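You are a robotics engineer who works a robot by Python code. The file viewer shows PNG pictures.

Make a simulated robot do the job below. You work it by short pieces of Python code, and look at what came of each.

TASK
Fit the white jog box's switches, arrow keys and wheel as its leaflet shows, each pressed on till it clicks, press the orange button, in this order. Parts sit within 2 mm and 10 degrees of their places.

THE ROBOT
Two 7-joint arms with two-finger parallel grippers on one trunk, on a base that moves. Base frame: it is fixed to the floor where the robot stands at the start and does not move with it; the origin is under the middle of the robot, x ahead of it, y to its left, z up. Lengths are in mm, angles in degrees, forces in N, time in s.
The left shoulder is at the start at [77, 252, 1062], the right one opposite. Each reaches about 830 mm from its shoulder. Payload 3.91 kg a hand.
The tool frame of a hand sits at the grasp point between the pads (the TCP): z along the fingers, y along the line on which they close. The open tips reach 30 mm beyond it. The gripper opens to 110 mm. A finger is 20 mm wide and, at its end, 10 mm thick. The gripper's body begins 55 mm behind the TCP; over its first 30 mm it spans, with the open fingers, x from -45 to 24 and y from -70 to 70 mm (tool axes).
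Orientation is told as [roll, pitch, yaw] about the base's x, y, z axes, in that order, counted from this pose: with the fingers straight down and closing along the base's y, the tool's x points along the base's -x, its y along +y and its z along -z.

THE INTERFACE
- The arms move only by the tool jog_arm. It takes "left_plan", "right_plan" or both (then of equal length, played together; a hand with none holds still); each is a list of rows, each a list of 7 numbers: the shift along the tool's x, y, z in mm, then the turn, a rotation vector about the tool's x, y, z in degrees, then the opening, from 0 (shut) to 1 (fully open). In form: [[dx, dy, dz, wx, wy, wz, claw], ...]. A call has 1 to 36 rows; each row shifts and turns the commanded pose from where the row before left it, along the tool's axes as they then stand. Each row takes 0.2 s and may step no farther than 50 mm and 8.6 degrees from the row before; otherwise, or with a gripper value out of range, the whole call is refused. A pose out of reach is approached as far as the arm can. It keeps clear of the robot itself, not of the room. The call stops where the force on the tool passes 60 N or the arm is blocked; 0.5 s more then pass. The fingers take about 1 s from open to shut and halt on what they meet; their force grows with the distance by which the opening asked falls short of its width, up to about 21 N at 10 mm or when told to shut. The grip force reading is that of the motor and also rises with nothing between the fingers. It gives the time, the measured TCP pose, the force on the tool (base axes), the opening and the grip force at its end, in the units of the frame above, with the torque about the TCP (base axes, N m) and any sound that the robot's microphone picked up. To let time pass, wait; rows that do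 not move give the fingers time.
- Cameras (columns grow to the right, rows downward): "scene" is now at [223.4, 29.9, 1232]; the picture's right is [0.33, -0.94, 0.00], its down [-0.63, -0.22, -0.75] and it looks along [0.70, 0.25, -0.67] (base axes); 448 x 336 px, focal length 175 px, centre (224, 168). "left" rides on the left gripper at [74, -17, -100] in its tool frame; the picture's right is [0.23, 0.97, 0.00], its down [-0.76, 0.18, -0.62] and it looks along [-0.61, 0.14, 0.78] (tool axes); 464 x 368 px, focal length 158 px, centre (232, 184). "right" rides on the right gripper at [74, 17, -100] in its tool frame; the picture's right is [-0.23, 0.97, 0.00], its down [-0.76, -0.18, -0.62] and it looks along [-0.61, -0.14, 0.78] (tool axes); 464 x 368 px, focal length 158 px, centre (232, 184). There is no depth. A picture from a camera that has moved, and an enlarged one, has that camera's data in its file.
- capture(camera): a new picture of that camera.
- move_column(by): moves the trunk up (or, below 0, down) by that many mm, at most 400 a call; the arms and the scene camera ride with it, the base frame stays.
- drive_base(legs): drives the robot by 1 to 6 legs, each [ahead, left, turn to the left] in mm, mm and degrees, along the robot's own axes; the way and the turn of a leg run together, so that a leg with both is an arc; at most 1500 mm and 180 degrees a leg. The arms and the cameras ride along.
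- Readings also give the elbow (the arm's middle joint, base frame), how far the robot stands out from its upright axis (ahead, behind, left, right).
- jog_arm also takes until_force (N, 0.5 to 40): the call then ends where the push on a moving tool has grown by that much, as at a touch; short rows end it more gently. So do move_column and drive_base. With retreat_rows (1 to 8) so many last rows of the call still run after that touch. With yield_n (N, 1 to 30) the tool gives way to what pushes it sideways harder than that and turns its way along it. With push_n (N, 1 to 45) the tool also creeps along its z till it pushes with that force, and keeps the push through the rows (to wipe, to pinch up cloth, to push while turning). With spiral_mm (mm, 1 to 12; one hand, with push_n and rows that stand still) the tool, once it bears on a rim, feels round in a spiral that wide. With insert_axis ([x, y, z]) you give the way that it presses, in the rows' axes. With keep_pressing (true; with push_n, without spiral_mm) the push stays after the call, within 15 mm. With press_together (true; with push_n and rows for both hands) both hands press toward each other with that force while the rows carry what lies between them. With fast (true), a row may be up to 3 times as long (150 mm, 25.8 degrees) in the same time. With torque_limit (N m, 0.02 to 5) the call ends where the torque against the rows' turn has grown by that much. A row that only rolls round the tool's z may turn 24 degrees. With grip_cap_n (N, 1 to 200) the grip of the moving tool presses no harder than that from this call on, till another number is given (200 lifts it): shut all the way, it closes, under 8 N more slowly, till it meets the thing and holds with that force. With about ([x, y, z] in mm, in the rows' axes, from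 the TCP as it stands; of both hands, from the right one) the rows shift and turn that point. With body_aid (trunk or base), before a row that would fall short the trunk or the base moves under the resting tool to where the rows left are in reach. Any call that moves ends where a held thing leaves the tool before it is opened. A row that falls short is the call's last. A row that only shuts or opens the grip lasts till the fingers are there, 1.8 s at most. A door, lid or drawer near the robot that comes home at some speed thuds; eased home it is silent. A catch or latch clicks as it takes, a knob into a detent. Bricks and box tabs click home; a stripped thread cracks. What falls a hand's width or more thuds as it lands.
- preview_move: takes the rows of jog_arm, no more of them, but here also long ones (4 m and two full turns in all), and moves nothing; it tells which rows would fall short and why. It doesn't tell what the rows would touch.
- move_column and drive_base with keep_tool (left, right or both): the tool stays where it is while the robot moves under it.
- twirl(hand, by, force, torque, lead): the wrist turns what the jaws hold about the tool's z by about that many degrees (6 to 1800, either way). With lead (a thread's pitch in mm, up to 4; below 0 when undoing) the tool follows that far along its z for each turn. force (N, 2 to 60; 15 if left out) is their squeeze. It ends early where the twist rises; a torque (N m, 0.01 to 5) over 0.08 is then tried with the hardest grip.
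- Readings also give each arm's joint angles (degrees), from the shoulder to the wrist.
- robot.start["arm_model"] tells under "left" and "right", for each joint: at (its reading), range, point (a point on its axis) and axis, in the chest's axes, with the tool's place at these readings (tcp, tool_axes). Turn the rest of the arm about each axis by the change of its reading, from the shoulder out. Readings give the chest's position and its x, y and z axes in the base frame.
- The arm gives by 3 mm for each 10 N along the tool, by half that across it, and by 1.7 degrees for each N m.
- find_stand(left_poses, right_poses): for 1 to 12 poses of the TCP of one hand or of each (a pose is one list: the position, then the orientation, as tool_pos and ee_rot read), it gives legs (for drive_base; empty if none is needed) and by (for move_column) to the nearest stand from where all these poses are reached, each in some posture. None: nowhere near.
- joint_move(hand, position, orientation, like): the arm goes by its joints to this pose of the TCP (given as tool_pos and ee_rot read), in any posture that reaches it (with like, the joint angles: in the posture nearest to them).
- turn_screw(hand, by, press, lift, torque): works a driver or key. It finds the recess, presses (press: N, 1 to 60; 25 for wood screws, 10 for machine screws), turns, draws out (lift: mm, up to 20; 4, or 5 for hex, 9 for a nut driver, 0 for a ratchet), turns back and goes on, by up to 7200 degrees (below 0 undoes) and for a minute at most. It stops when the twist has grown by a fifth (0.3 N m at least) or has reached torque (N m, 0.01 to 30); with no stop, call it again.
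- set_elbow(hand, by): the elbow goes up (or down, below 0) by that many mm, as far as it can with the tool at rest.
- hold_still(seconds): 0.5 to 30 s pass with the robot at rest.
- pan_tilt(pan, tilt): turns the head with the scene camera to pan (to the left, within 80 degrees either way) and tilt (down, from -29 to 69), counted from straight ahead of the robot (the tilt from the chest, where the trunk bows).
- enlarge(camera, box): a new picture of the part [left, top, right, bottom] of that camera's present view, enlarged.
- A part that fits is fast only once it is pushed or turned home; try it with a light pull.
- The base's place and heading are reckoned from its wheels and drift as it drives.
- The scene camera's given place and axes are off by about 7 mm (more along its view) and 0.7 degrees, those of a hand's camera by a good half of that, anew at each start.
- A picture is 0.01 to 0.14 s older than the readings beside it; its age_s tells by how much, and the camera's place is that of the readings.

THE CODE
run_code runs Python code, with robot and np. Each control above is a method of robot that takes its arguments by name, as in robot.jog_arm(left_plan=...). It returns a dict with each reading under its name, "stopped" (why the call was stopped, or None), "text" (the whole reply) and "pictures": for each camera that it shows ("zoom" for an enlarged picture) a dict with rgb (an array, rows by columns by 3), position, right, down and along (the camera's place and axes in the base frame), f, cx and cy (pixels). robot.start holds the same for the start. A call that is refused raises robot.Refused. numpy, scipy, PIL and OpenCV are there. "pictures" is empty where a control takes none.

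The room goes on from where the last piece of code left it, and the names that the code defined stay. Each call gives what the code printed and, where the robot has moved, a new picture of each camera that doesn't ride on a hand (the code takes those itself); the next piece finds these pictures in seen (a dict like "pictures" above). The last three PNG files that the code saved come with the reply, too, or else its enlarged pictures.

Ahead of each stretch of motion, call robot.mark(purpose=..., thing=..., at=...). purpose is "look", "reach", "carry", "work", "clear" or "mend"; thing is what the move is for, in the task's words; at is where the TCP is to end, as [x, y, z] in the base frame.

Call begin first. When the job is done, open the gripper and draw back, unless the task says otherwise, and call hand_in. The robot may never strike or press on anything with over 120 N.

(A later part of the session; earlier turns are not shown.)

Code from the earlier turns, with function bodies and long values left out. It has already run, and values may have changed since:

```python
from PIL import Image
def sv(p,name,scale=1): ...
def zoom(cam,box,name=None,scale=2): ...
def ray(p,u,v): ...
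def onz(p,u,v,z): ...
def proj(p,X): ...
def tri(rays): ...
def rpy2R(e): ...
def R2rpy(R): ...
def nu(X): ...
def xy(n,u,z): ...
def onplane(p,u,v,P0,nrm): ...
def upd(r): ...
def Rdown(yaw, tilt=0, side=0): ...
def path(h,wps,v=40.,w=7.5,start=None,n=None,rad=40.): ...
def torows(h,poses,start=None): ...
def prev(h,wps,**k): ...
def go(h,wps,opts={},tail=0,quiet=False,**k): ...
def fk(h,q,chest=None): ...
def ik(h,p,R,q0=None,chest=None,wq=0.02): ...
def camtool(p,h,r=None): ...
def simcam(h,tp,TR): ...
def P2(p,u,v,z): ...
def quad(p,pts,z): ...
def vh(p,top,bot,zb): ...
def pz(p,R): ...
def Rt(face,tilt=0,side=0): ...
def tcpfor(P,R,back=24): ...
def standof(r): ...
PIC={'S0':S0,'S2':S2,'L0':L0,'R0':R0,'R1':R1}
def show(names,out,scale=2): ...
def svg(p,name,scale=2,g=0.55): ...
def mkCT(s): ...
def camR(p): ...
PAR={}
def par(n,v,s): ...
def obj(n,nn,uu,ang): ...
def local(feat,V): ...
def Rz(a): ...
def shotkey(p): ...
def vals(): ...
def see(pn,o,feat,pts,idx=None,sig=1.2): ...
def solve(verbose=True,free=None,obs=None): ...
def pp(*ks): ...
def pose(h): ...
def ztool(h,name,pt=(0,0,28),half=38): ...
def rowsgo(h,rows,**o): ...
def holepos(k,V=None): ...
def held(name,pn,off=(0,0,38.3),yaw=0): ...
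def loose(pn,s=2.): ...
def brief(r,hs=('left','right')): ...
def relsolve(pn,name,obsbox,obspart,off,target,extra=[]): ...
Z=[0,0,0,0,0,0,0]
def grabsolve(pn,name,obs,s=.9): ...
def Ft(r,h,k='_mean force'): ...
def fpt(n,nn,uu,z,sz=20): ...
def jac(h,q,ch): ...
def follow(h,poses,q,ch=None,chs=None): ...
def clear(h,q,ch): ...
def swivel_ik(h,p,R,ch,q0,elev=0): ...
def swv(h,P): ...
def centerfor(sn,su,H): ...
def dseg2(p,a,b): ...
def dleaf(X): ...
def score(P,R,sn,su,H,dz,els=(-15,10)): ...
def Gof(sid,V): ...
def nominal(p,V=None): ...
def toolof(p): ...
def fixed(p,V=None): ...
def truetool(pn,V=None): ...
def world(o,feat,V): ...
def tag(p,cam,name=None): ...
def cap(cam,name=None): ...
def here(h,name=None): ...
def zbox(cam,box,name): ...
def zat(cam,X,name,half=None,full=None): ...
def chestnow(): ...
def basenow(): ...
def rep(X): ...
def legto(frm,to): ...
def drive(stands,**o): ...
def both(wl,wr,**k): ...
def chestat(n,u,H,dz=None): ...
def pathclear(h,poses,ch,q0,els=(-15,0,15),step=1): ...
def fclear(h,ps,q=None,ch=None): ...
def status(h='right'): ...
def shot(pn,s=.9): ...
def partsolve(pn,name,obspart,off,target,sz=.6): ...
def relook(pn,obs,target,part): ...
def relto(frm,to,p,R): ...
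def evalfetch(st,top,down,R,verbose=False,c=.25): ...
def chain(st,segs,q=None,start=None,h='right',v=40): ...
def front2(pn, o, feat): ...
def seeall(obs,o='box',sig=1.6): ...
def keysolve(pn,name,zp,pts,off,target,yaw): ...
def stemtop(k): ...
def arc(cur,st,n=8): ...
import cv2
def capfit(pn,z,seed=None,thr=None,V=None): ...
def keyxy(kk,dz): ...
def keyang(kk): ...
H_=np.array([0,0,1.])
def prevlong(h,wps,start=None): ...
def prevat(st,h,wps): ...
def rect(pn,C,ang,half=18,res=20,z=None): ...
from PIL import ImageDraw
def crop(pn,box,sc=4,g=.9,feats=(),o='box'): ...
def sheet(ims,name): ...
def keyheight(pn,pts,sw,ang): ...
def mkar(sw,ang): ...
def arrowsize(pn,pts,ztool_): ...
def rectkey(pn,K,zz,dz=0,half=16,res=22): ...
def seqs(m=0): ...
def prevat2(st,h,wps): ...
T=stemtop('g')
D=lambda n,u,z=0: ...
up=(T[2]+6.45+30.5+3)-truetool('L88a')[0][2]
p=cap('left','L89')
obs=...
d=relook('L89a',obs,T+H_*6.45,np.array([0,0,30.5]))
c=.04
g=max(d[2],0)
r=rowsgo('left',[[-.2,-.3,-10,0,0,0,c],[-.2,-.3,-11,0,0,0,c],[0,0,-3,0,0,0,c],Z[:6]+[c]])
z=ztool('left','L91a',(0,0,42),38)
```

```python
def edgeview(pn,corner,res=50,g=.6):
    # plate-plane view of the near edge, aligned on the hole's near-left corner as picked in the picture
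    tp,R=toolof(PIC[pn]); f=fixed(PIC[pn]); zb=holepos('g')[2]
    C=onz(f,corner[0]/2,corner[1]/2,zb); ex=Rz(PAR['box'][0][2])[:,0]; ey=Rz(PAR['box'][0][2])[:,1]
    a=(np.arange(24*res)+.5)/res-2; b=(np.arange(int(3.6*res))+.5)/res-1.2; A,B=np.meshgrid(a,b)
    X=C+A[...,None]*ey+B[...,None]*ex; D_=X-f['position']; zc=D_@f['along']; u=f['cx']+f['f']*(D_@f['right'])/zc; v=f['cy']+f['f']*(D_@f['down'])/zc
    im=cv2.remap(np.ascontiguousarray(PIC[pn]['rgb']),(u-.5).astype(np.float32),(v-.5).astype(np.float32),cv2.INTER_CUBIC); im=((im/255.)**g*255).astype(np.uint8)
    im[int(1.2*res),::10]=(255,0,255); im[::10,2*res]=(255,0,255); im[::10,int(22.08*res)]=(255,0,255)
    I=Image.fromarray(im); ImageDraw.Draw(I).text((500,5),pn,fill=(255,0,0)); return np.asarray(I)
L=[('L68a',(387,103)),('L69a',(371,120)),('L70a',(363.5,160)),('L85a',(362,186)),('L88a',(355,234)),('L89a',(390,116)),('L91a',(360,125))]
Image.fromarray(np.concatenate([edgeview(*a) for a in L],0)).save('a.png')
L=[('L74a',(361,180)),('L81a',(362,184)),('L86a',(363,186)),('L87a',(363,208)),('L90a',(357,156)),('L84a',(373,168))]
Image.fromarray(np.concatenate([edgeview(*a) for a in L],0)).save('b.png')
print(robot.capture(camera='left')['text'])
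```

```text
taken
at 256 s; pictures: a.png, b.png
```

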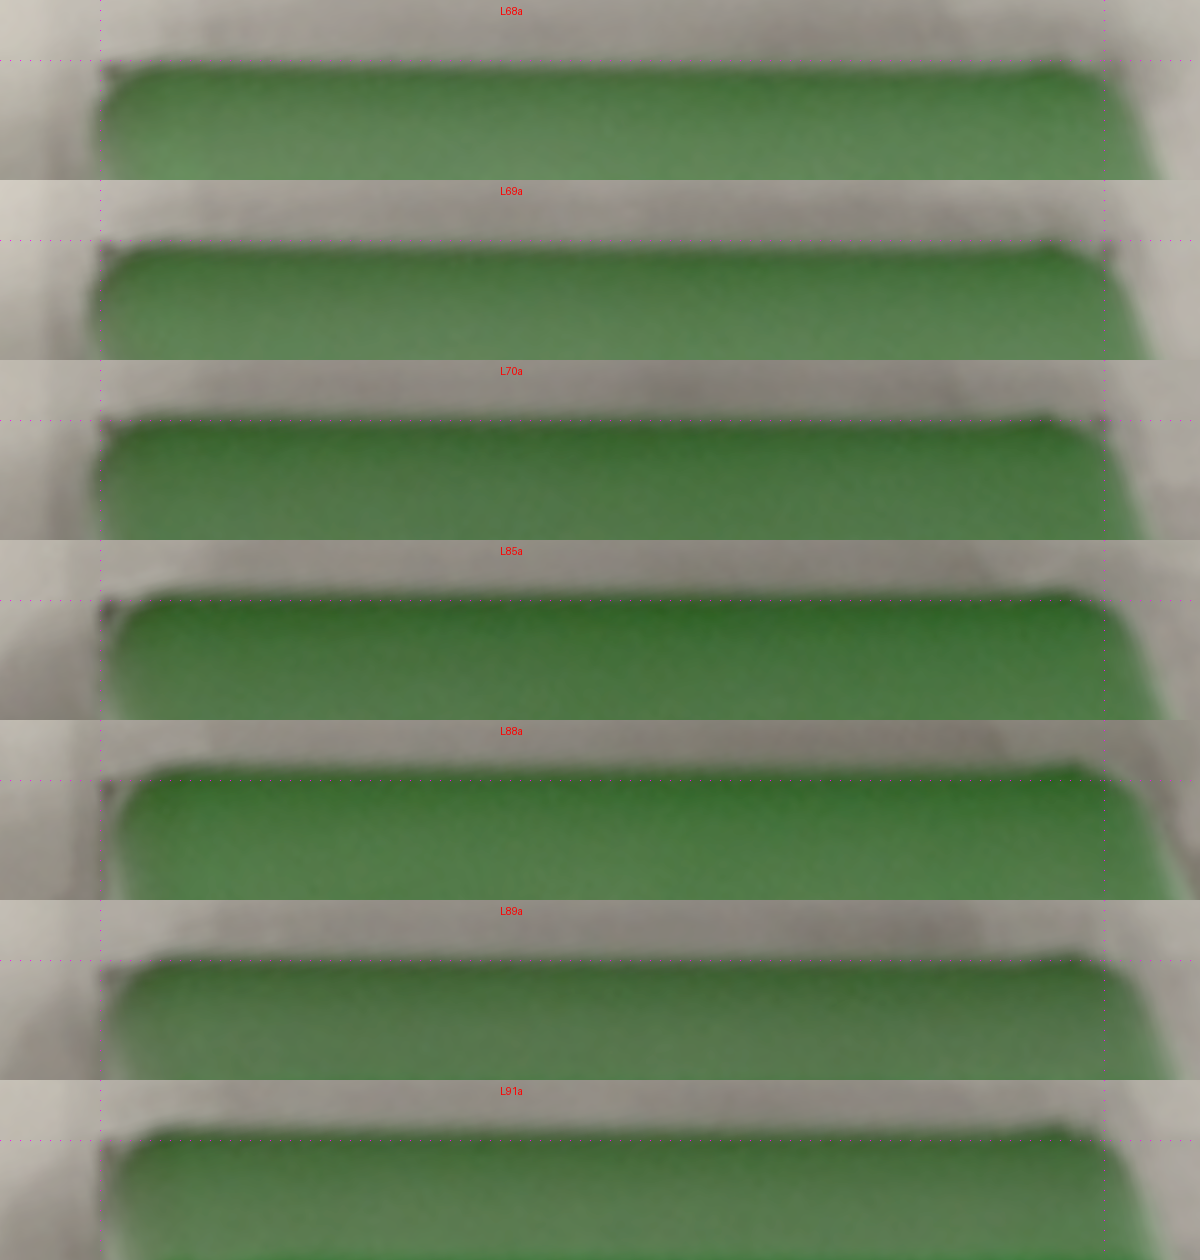

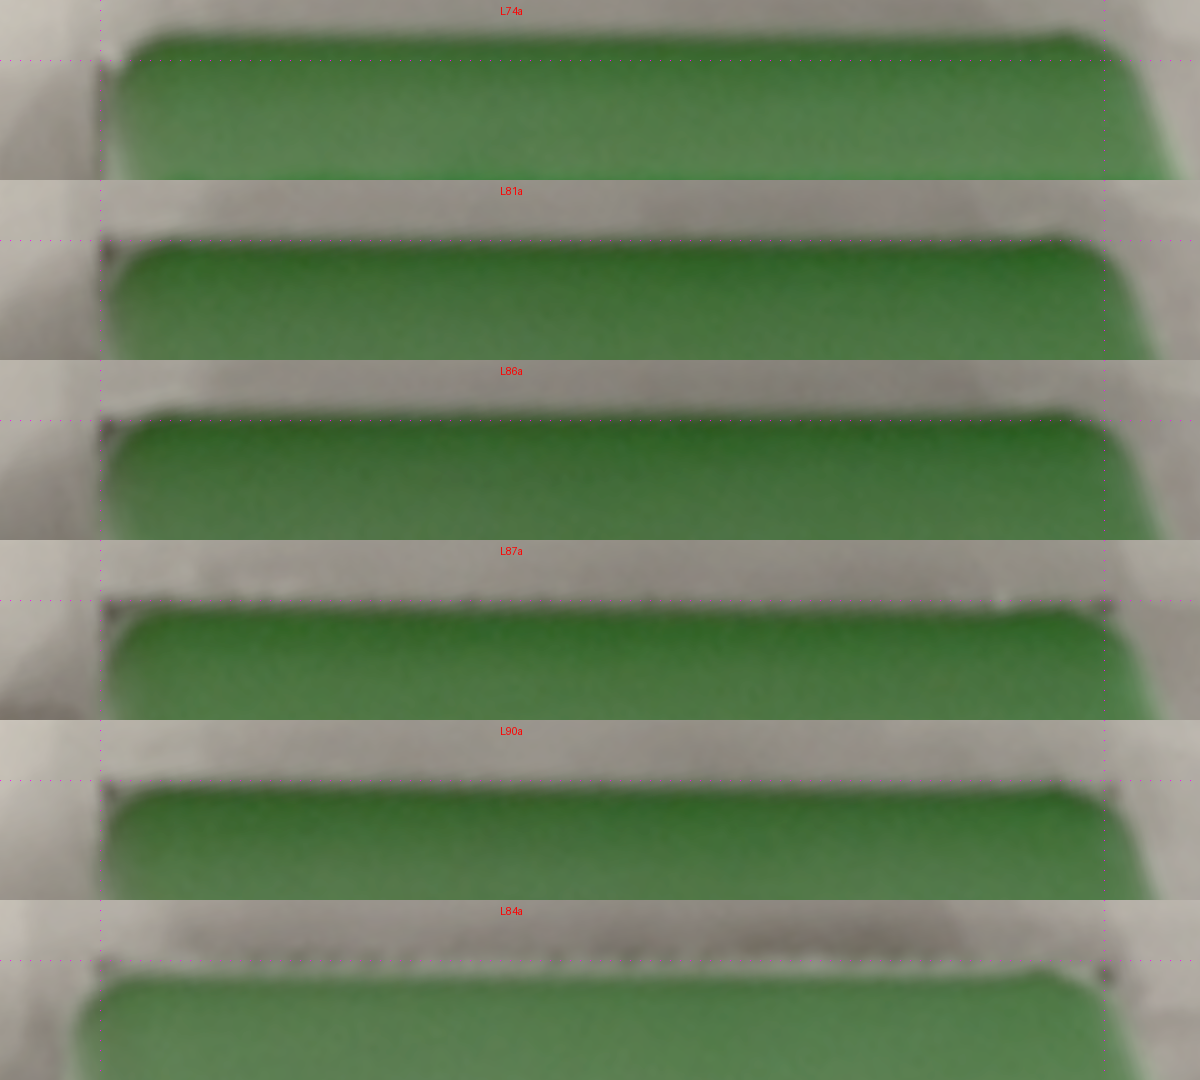

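```python
robot.mark(purpose='mend',thing='green switch',at=rep(T+H_*34))
r=rowsgo('left',[[.2,-.8,5,0,0,0,c],[0,0,4.5,0,0,0,c],[.3,.1,4,0,0,0,c],[.35,.1,4,0,0,0,c],[.35,.1,4,0,0,0,c]]+[Z[:6]+[c]]*3); print('tool F',Ft(r,'left'),r.get('heard'))
z=ztool('left','L92a',(0,0,42),38); svg(z,'a.png',2,.8); sheet([crop('L92a',(340,120,660,260),4,.6)],'c.png')
```

```text
t 257.9 stopped: None
left [587.2, 580.0, 914.1] [0.1, -0.5, -25.5] F [-2.0, 5.0, 28.3] mean [-1.26, 4.12, 29.01] T [0.18, 0.07, 0.0] w 4.7 0.2 J [89.8, 58.8, -104.9, 109.4, -103.2, 70.0, -126.2] E [504.8, 855.6, 1214.3]
tool F [  2.66   3.23 -29.03] None
at 258 s; pictures: scene, a.png, c.png
```

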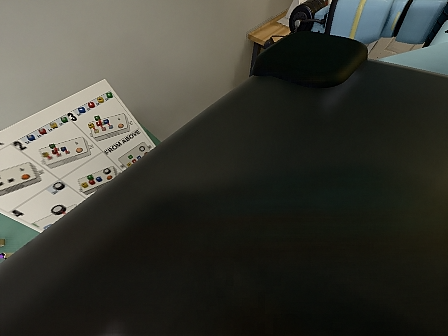

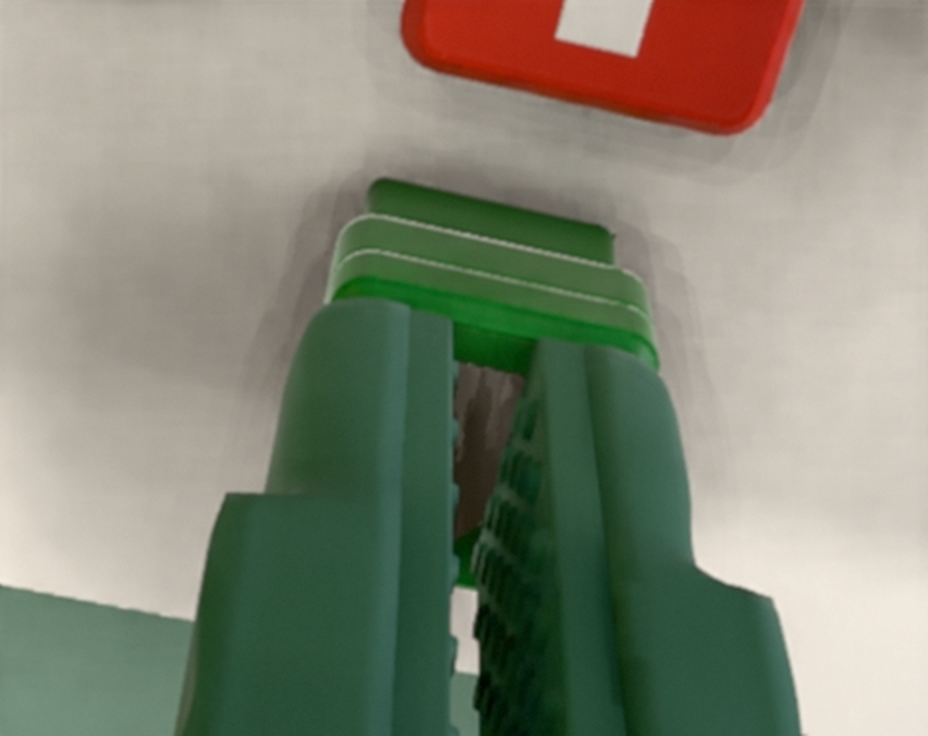

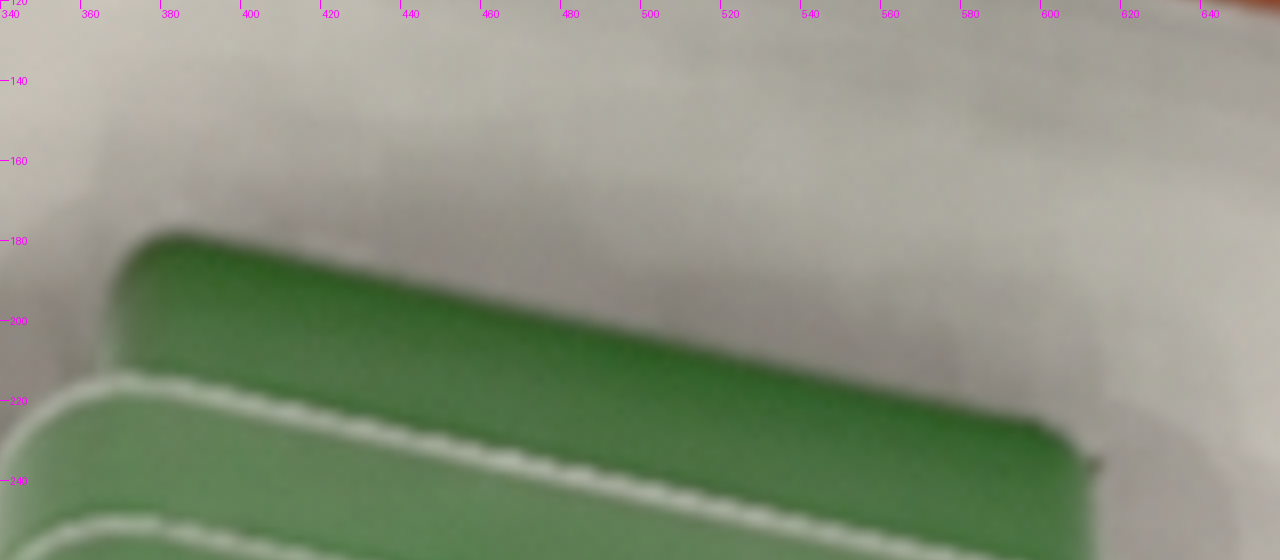

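```python
r=rowsgo('left',[[0,.6,0,0,0,0,c],[-.15,.6,0,0,0,0,c],[-.25,.5,0,0,0,0,c]]+[Z[:6]+[c]]*3); print('tool F',Ft(r,'left'),r.get('heard'))
z=ztool('left','L93a',(0,0,42),38); sheet([crop('L92a',(340,150,660,270),2,.6),crop('L93a',(340,150,660,270),2,.6)],'a.png'); sheet([crop('L93a',(340,120,660,260),4,.6)],'c.png')
```

```text
t 259.2 stopped: None
left [588.2, 579.9, 914.9] [-0.2, -0.5, -25.6] F [-4.2, 1.9, 27.3] mean [-4.2, 1.72, 27.42] T [0.08, 0.13, -0.04] w 4.7 0.3 J [89.7, 58.9, -104.8, 109.2, -102.8, 69.8, -126.7] E [506.6, 857.9, 1213.7]
tool F [  4.29  -0.36 -27.46] None
at 259 s; pictures: scene, a.png, c.png
```

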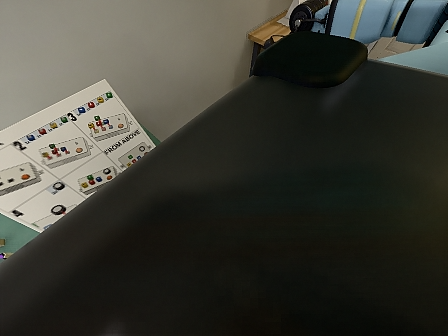

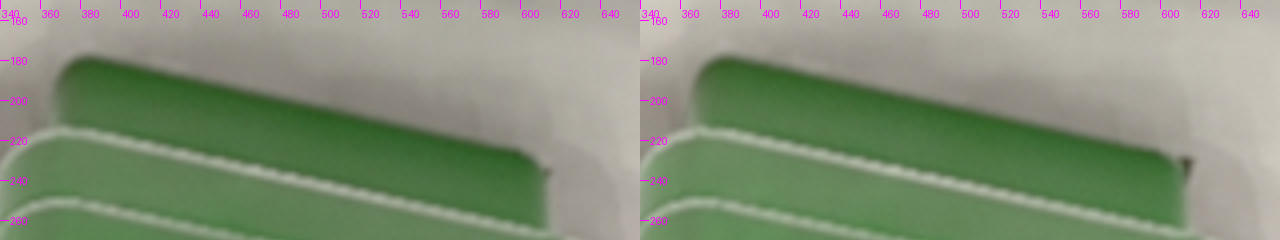

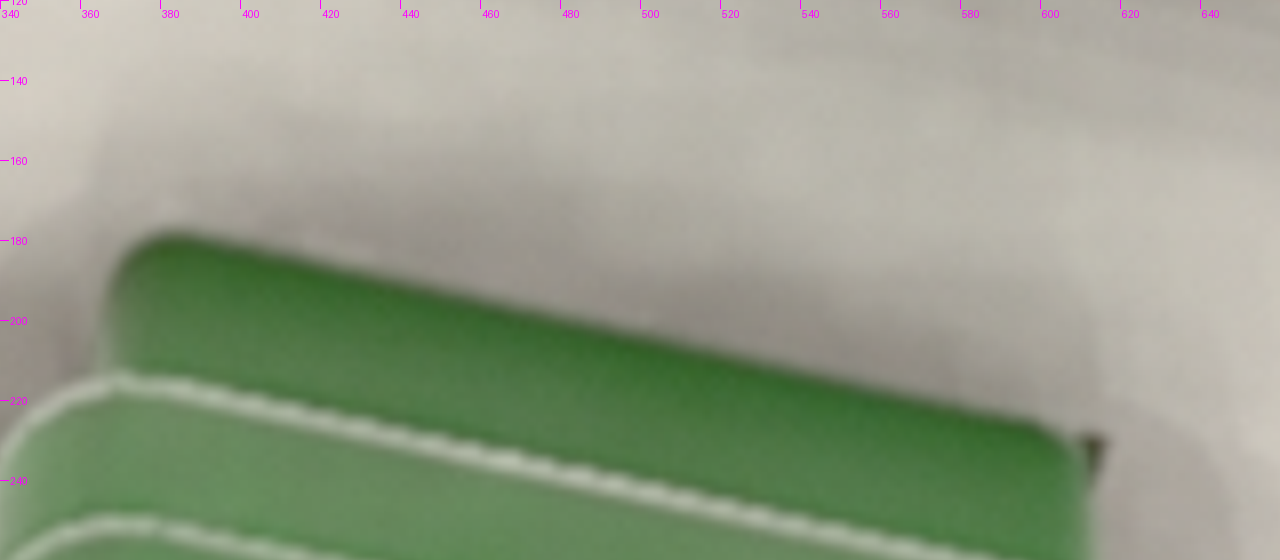

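```python
r=rowsgo('left',[[1.0,.5,0,0,0,0,c],[.9,.6,0,0,0,0,c],[0,.5,0,0,0,0,c],[0,.3,0,0,0,0,c]]+[Z[:6]+[c]]*3); print('tool F',Ft(r,'left'),r.get('heard'))
z=ztool('left','L94a',(0,0,42),38); sheet([crop('L93a',(340,150,660,270),2,.6),crop('L94a',(340,150,660,270),2,.6)],'a.png'); sheet([crop('L94a',(340,120,660,260),4,.6)],'c.png')
```

```text
t 260.7 stopped: None
left [587.8, 580.5, 913.6] [-0.5, -1.0, -25.5] F [-0.9, -2.9, 23.7] mean [-1.2, -3.77, 24.56] T [-0.14, 0.05, 0.01] w 4.7 0.3 J [89.6, 59.5, -104.7, 109.7, -103.3, 69.2, -126.7] E [501.2, 861.2, 1213.5]
tool F [ -0.97  -4.13 -24.51] None
at 261 s; pictures: scene, a.png, c.png
```

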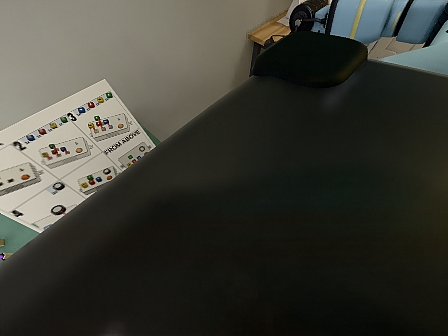

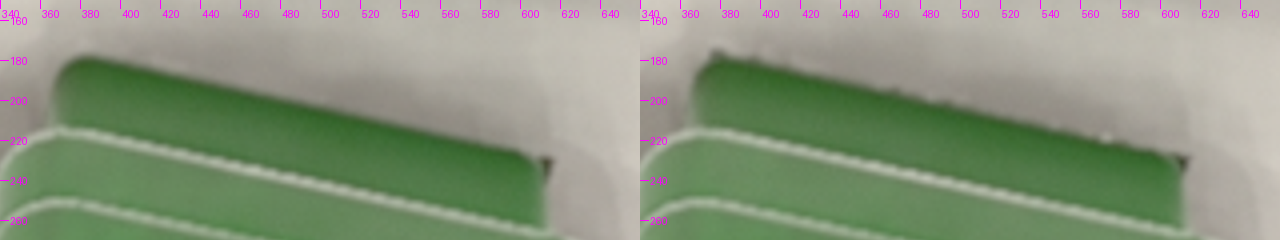

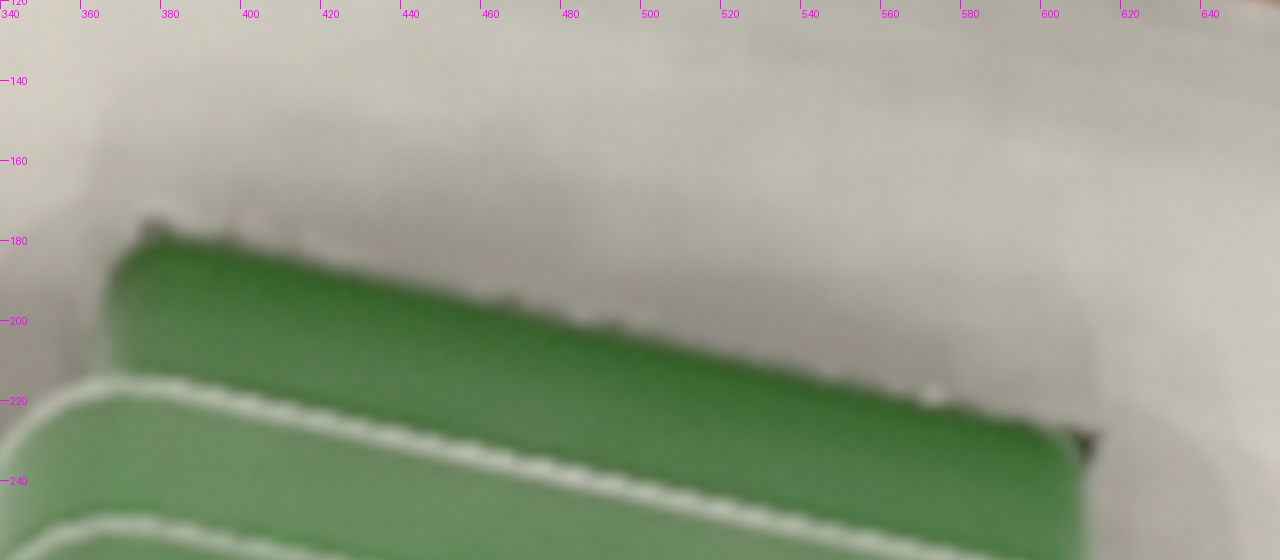

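```python
r=rowsgo('left',[[.15,.3,.3,0,0,0,c],[.1,.3,.3,0,0,0,c]]+[Z[:6]+[c]]*3); print('tool F',Ft(r,'left'),r.get('heard'))
z=ztool('left','L95a',(0,0,42),38); sheet([crop('L94a',(340,150,660,270),2,.6),crop('L95a',(340,150,660,270),2,.6)],'a.png'); sheet([crop('L95a',(340,120,660,260),4,.6)],'c.png')
```

```text
t 261.8 stopped: None
left [587.8, 580.7, 913.5] [-0.7, -1.0, -25.8] F [-1.6, -4.8, 25.7] mean [-1.05, -4.55, 26.55] T [-0.17, 0.04, 0.0] w 4.7 0.5 J [89.5, 59.6, -104.7, 109.8, -103.3, 69.0, -126.8] E [504.1, 863.4, 1214.7]
tool F [ -1.5   -4.88 -26.47] None
at 262 s; pictures: scene, a.png, c.png
```

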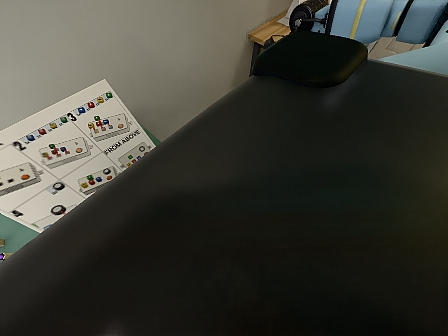

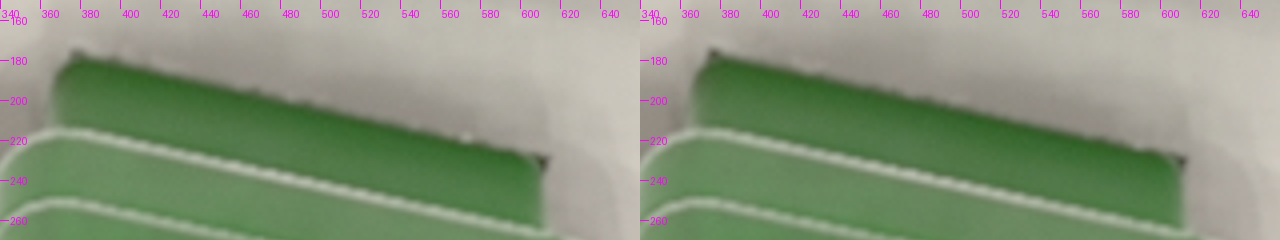

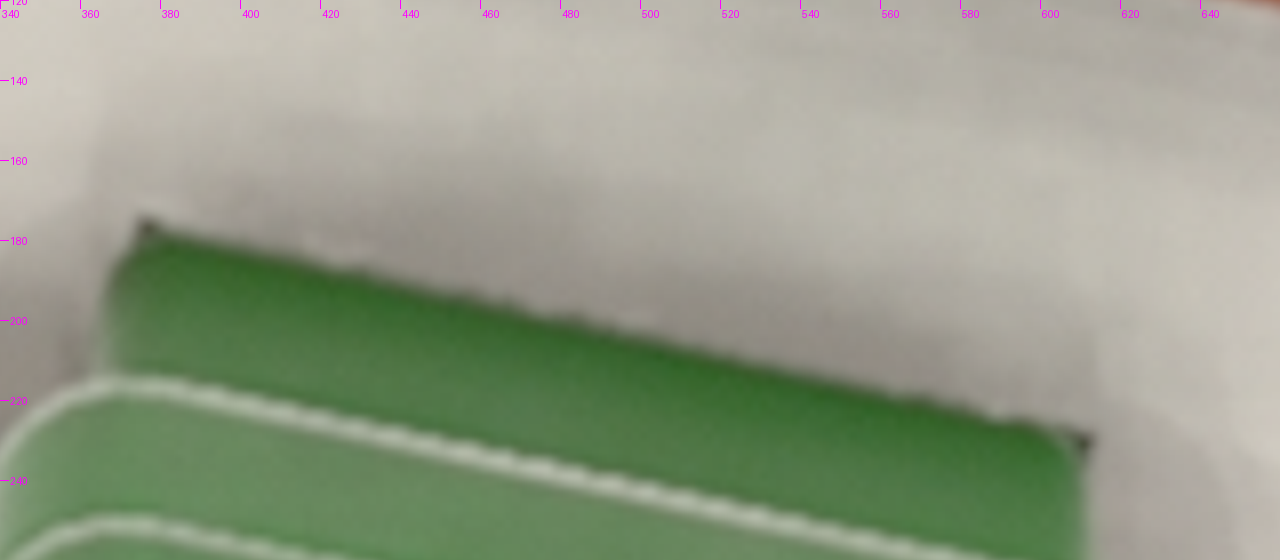

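```python
r=rowsgo('left',[[.45,.25,.2,0,0,0,c],[.4,.25,.2,0,0,0,c]]+[Z[:6]+[c]]*4); print('tool F',Ft(r,'left'),r.get('heard'))
z=ztool('left','L96a',(0,0,42),38); sheet([crop('L95a',(340,150,660,270),2,.6),crop('L96a',(340,150,660,270),2,.6)],'a.png'); sheet([crop('L96a',(340,120,660,260),4,.6)],'c.png')
```

```text
t 263.1 stopped: None
left [588.5, 581.8, 913.7] [-0.5, -1.2, -25.6] F [0.9, -3.6, 26.3] mean [0.07, -4.44, 26.44] T [-0.15, 0.0, 0.0] w 4.7 0.4 J [89.5, 59.7, -104.7, 109.9, -103.6, 69.1, -126.5] E [503.9, 863.9, 1215.7]
tool F [ -2.53  -4.2  -26.36] None
at 263 s; pictures: scene, a.png, c.png
```

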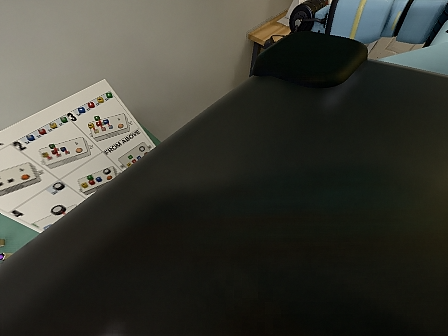

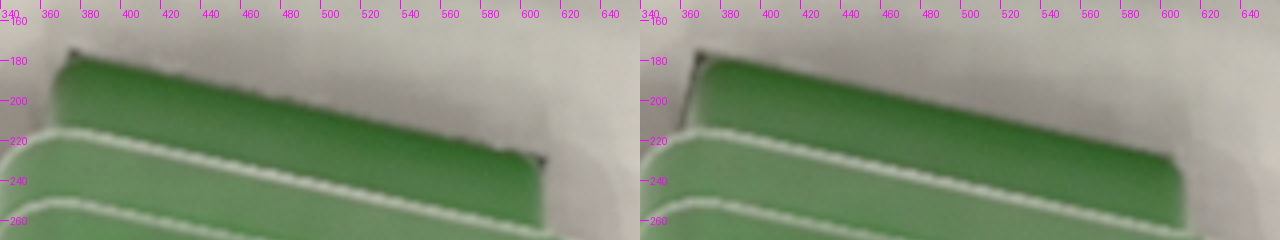

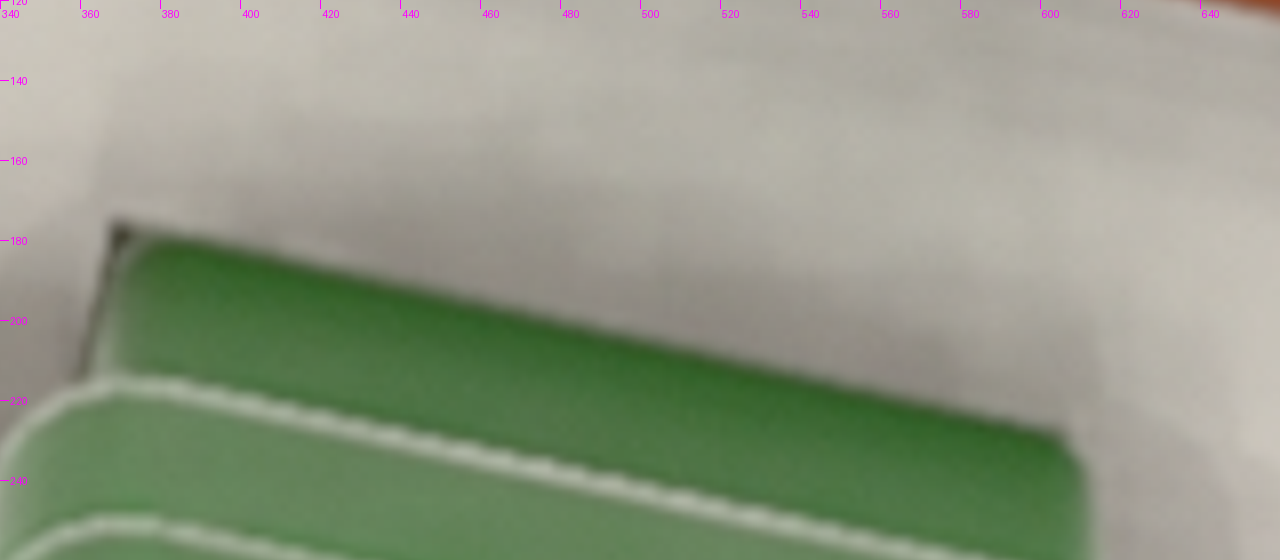

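```python
r=rowsgo('left',[[-1.5,-2.0,-1,0,0,0,c],[-.7,-.7,-3,0,0,0,c],[-.6,-.55,-3,0,0,0,c],[-.5,-.45,-2.6,0,0,0,c],[-.35,-.3,-2.4,0,0,0,c]]+[Z[:6]+[c]]*3); print('tool F',Ft(r,'left'),r.get('heard'))
z=ztool('left','L97a',(0,0,42),38); svg(z,'a.png',2,.8); sheet([crop('L97a',(340,120,660,260),4,.6)],'c.png')
```

```text
t 264.8 stopped: None
left [589.0, 580.0, 915.4] [-0.2, -0.5, -25.6] F [-1.1, -1.4, 3.1] mean [-0.86, -1.02, 2.05] T [-0.1, 0.0, 0.0] w 5.0 0.9 J [89.7, 59.3, -104.6, 109.7, -103.0, 70.1, -126.5] E [505.2, 858.0, 1213.2]
tool F [ 0.32 -1.3  -2.05] None
at 265 s; pictures: scene, a.png, c.png
```

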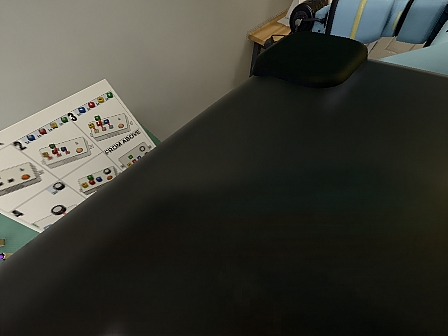

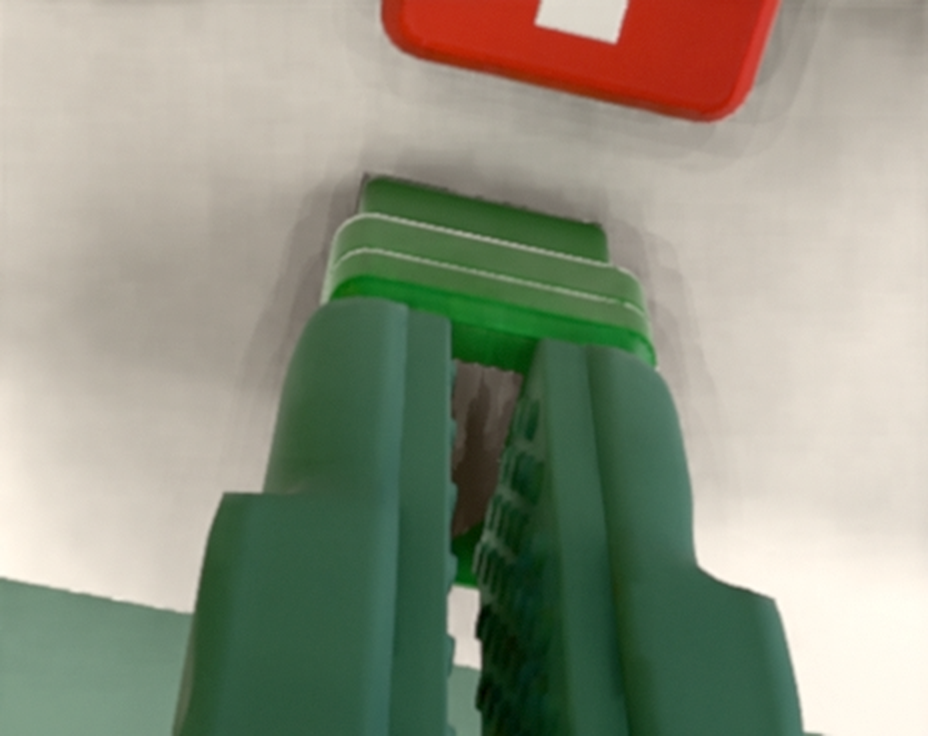

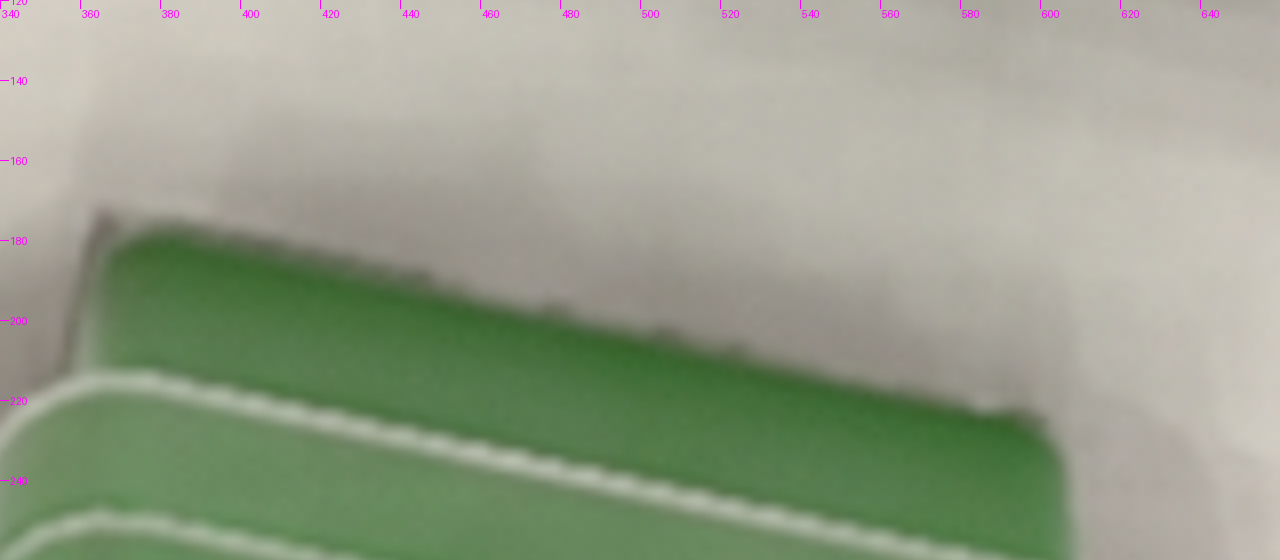

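```python
r=rowsgo('left',[[.2,-.55,0,0,0,0,c],[.15,-.35,0,0,0,0,c],[.05,-.25,0,0,0,0,c]]+[Z[:6]+[c]]*3); print('tool F',Ft(r,'left'),r.get('heard'))
z=ztool('left','L98a',(0,0,42),38); svg(z,'a.png',2,.8); sheet([crop('L98a',(340,120,660,260),4,.6)],'c.png')
```

```text
t 266.1 stopped: None
left [589.0, 579.6, 915.3] [-0.1, -0.4, -25.5] F [-0.4, -2.1, 3.3] mean [0.01, -0.8, 4.07] T [-0.02, 0.01, 0.02] w 5.0 0.6 J [89.7, 59.1, -104.6, 109.6, -103.0, 70.2, -126.4] E [505.4, 857.6, 1213.4]
tool F [-0.38 -0.72 -4.07] None
at 266 s; pictures: scene, a.png, c.png
```

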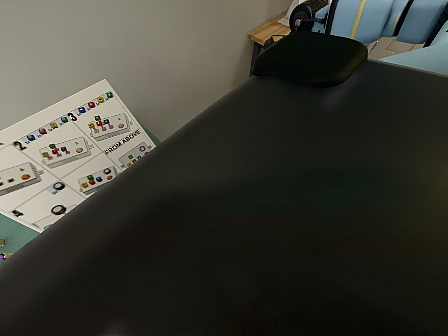

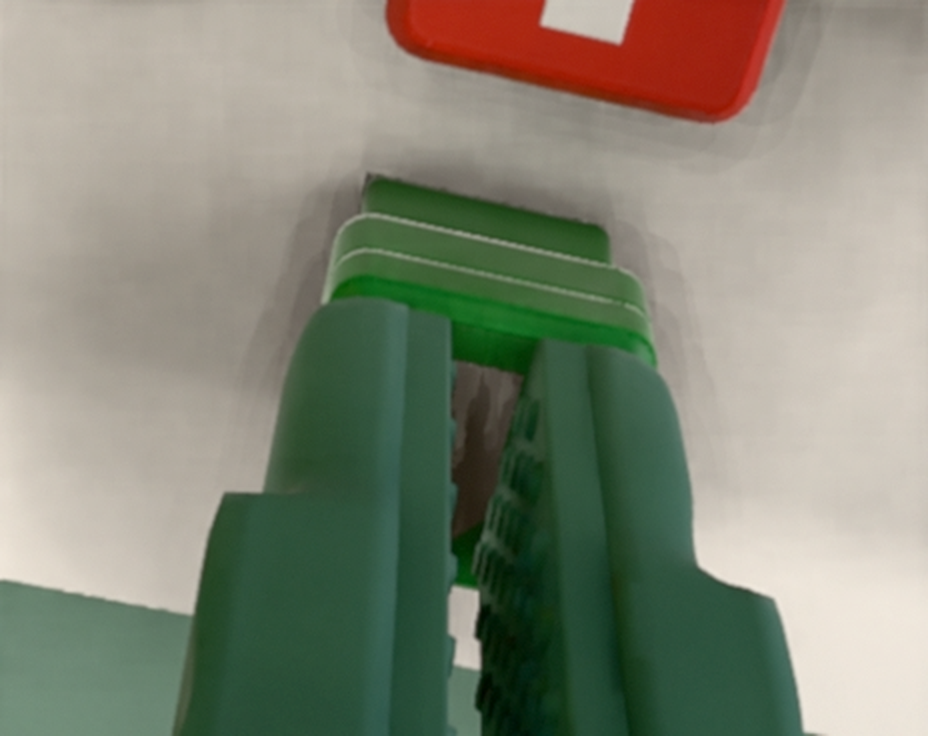

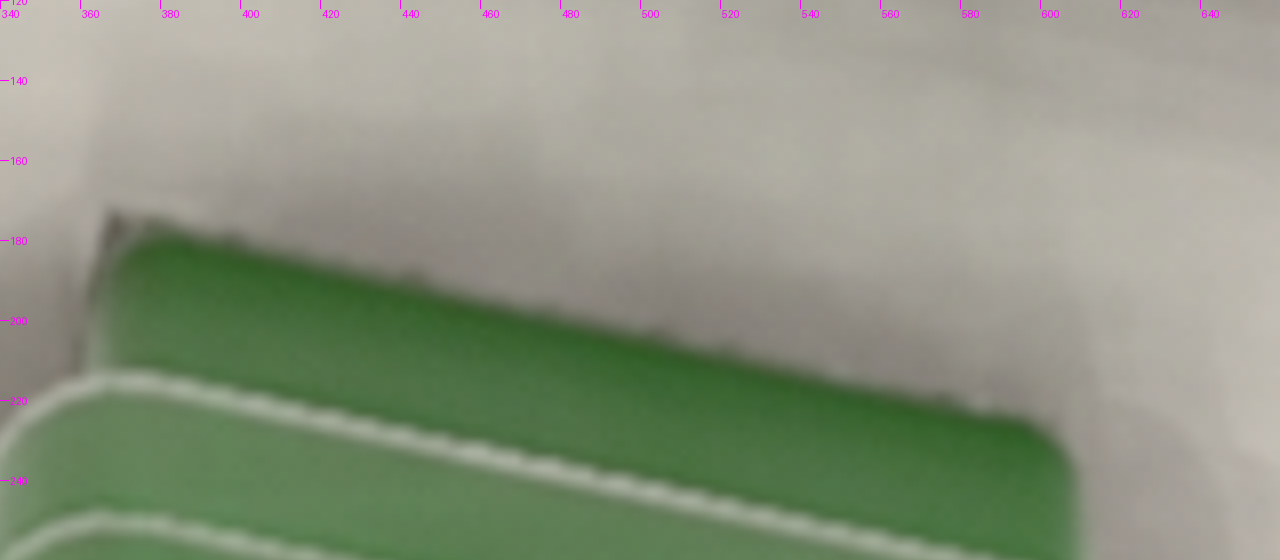

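```python
r=rowsgo('left',[[.1,-.5,0,0,0,0,c],[.1,-.3,0,0,0,0,c],[0,-.25,0,0,0,0,c]]+[Z[:6]+[c]]*3); print('tool F',Ft(r,'left'),r.get('heard'))
z=ztool('left','L99a',(0,0,42),38); svg(z,'a.png',2,.8); sheet([crop('L99a',(340,120,660,260),4,.6)],'c.png')
```

```text
t 267.4 stopped: None
left [587.9, 580.8, 914.9] [0.1, -0.6, -25.5] F [0.7, 0.5, 5.1] mean [0.86, 0.32, 5.01] T [0.0, -0.04, -0.01] w 5.0 0.6 J [89.7, 59.1, -104.6, 109.7, -103.2, 70.3, -126.1] E [505.5, 856.9, 1215.1]
tool F [-0.69  0.67 -5.  ] None
at 267 s; pictures: scene, a.png, c.png
```

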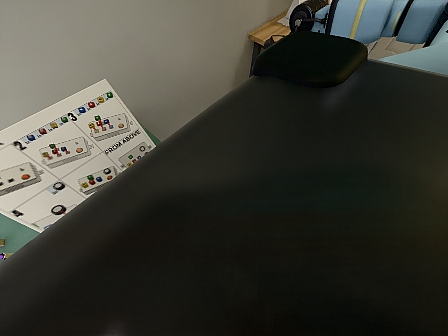

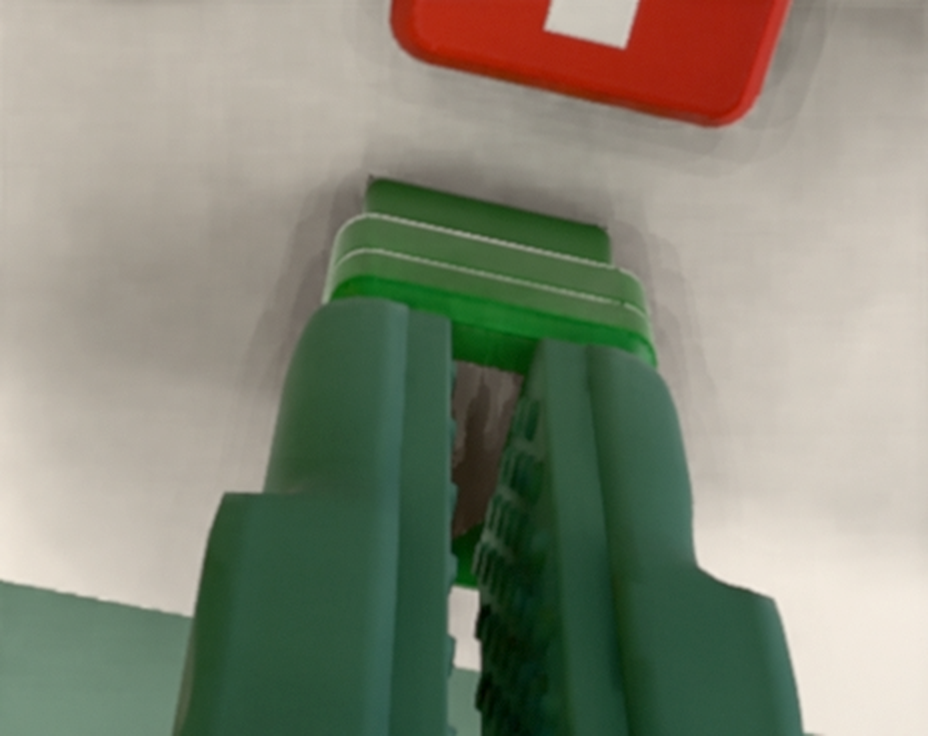

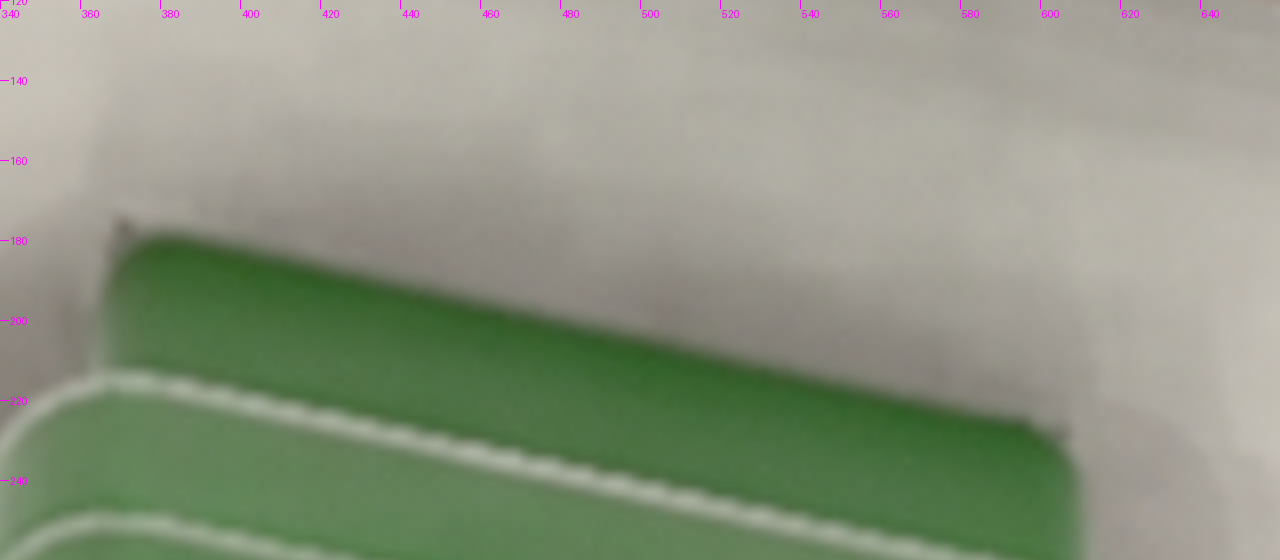

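```python
r=rowsgo('left',[[.25,.4,3,0,0,0,c]]+[[.55,.45,3,0,0,0,c]]*4+[Z[:6]+[c]]*3); print('tool F',Ft(r,'left'),r.get('heard'))
z=ztool('left','L100a',(0,0,42),38); svg(z,'a.png',2,.8); sheet([crop('L100a',(340,120,660,260),4,.6)],'c.png')
```

```text
t 269.1 stopped: None
left [587.3, 579.1, 914.1] [0.0, -1.0, -25.5] F [-2.0, 3.0, 39.2] mean [-1.44, 1.96, 39.37] T [0.1, 0.02, -0.01] w 5.0 0.2 J [89.2, 59.1, -104.4, 109.4, -103.6, 69.8, -126.5] E [504.8, 858.3, 1214.3]
tool F [  1.46   1.15 -39.4 ] None
at 269 s; pictures: scene, a.png, c.png
```

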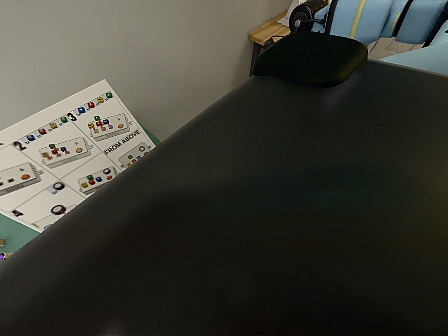

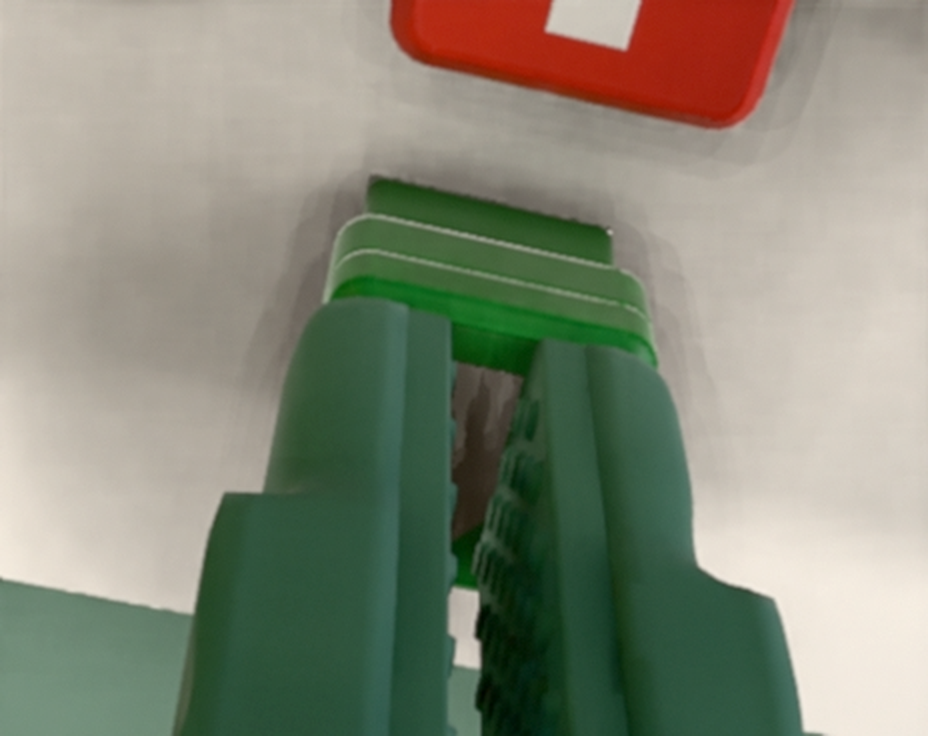

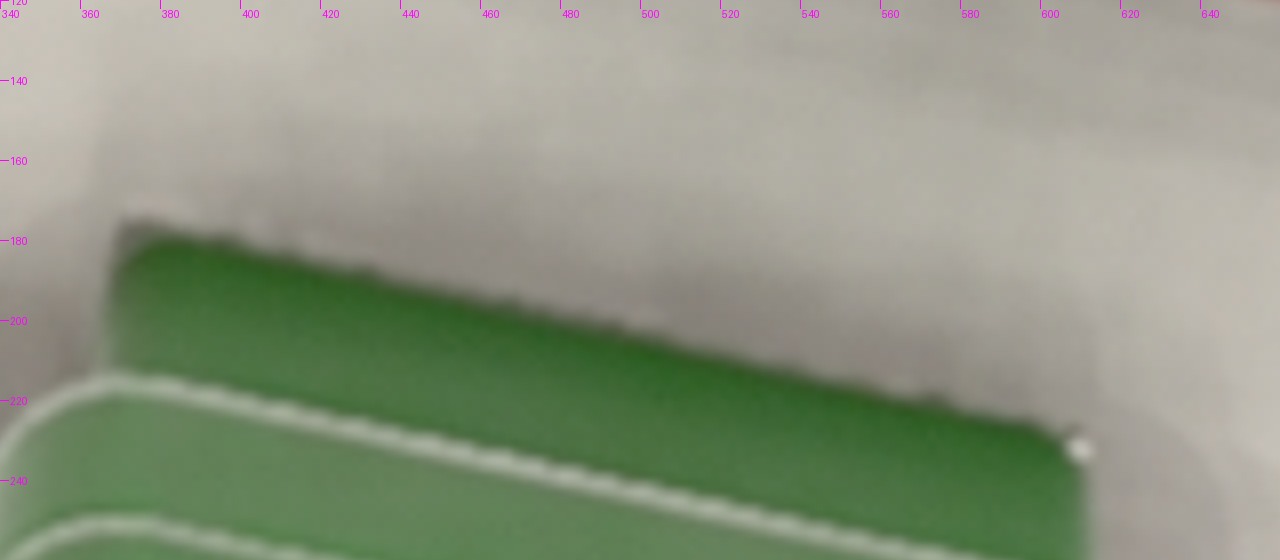

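```python
r=rowsgo('left',[[-.1,-.3,-3,0,0,0,c],[-.4,-.55,-3,0,0,0,c],[-.55,-.65,-3,0,0,0,c],[-.55,-.65,-3,0,0,0,c]]+[Z[:6]+[c]]*3); print('tool F',Ft(r,'left'),r.get('heard'))
z=ztool('left','L101a',(0,0,42),38); sheet([crop('L101a',(340,120,660,260),4,.6)],'c.png')
keyheight('L88a',[(437,679),(362,564),(564,603),(451,476),(533,491)],'g',0)
```

```text
t 270.6 stopped: None
left [587.2, 578.9, 914.5] [0.2, -0.8, -25.4] F [2.0, 1.9, 10.1] mean [1.86, 1.38, 10.16] T [0.07, -0.08, 0.0] w 5.0 0.9 J [89.4, 59.1, -104.3, 109.8, -103.7, 70.4, -125.8] E [507.2, 858.0, 1212.1]
tool F [ -1.23   2.08 -10.14] None
g key base above plate 15.56 turn -0.3 res 2.6 mean [-2.  0.]
at 271 s; pictures: scene, c.png
```

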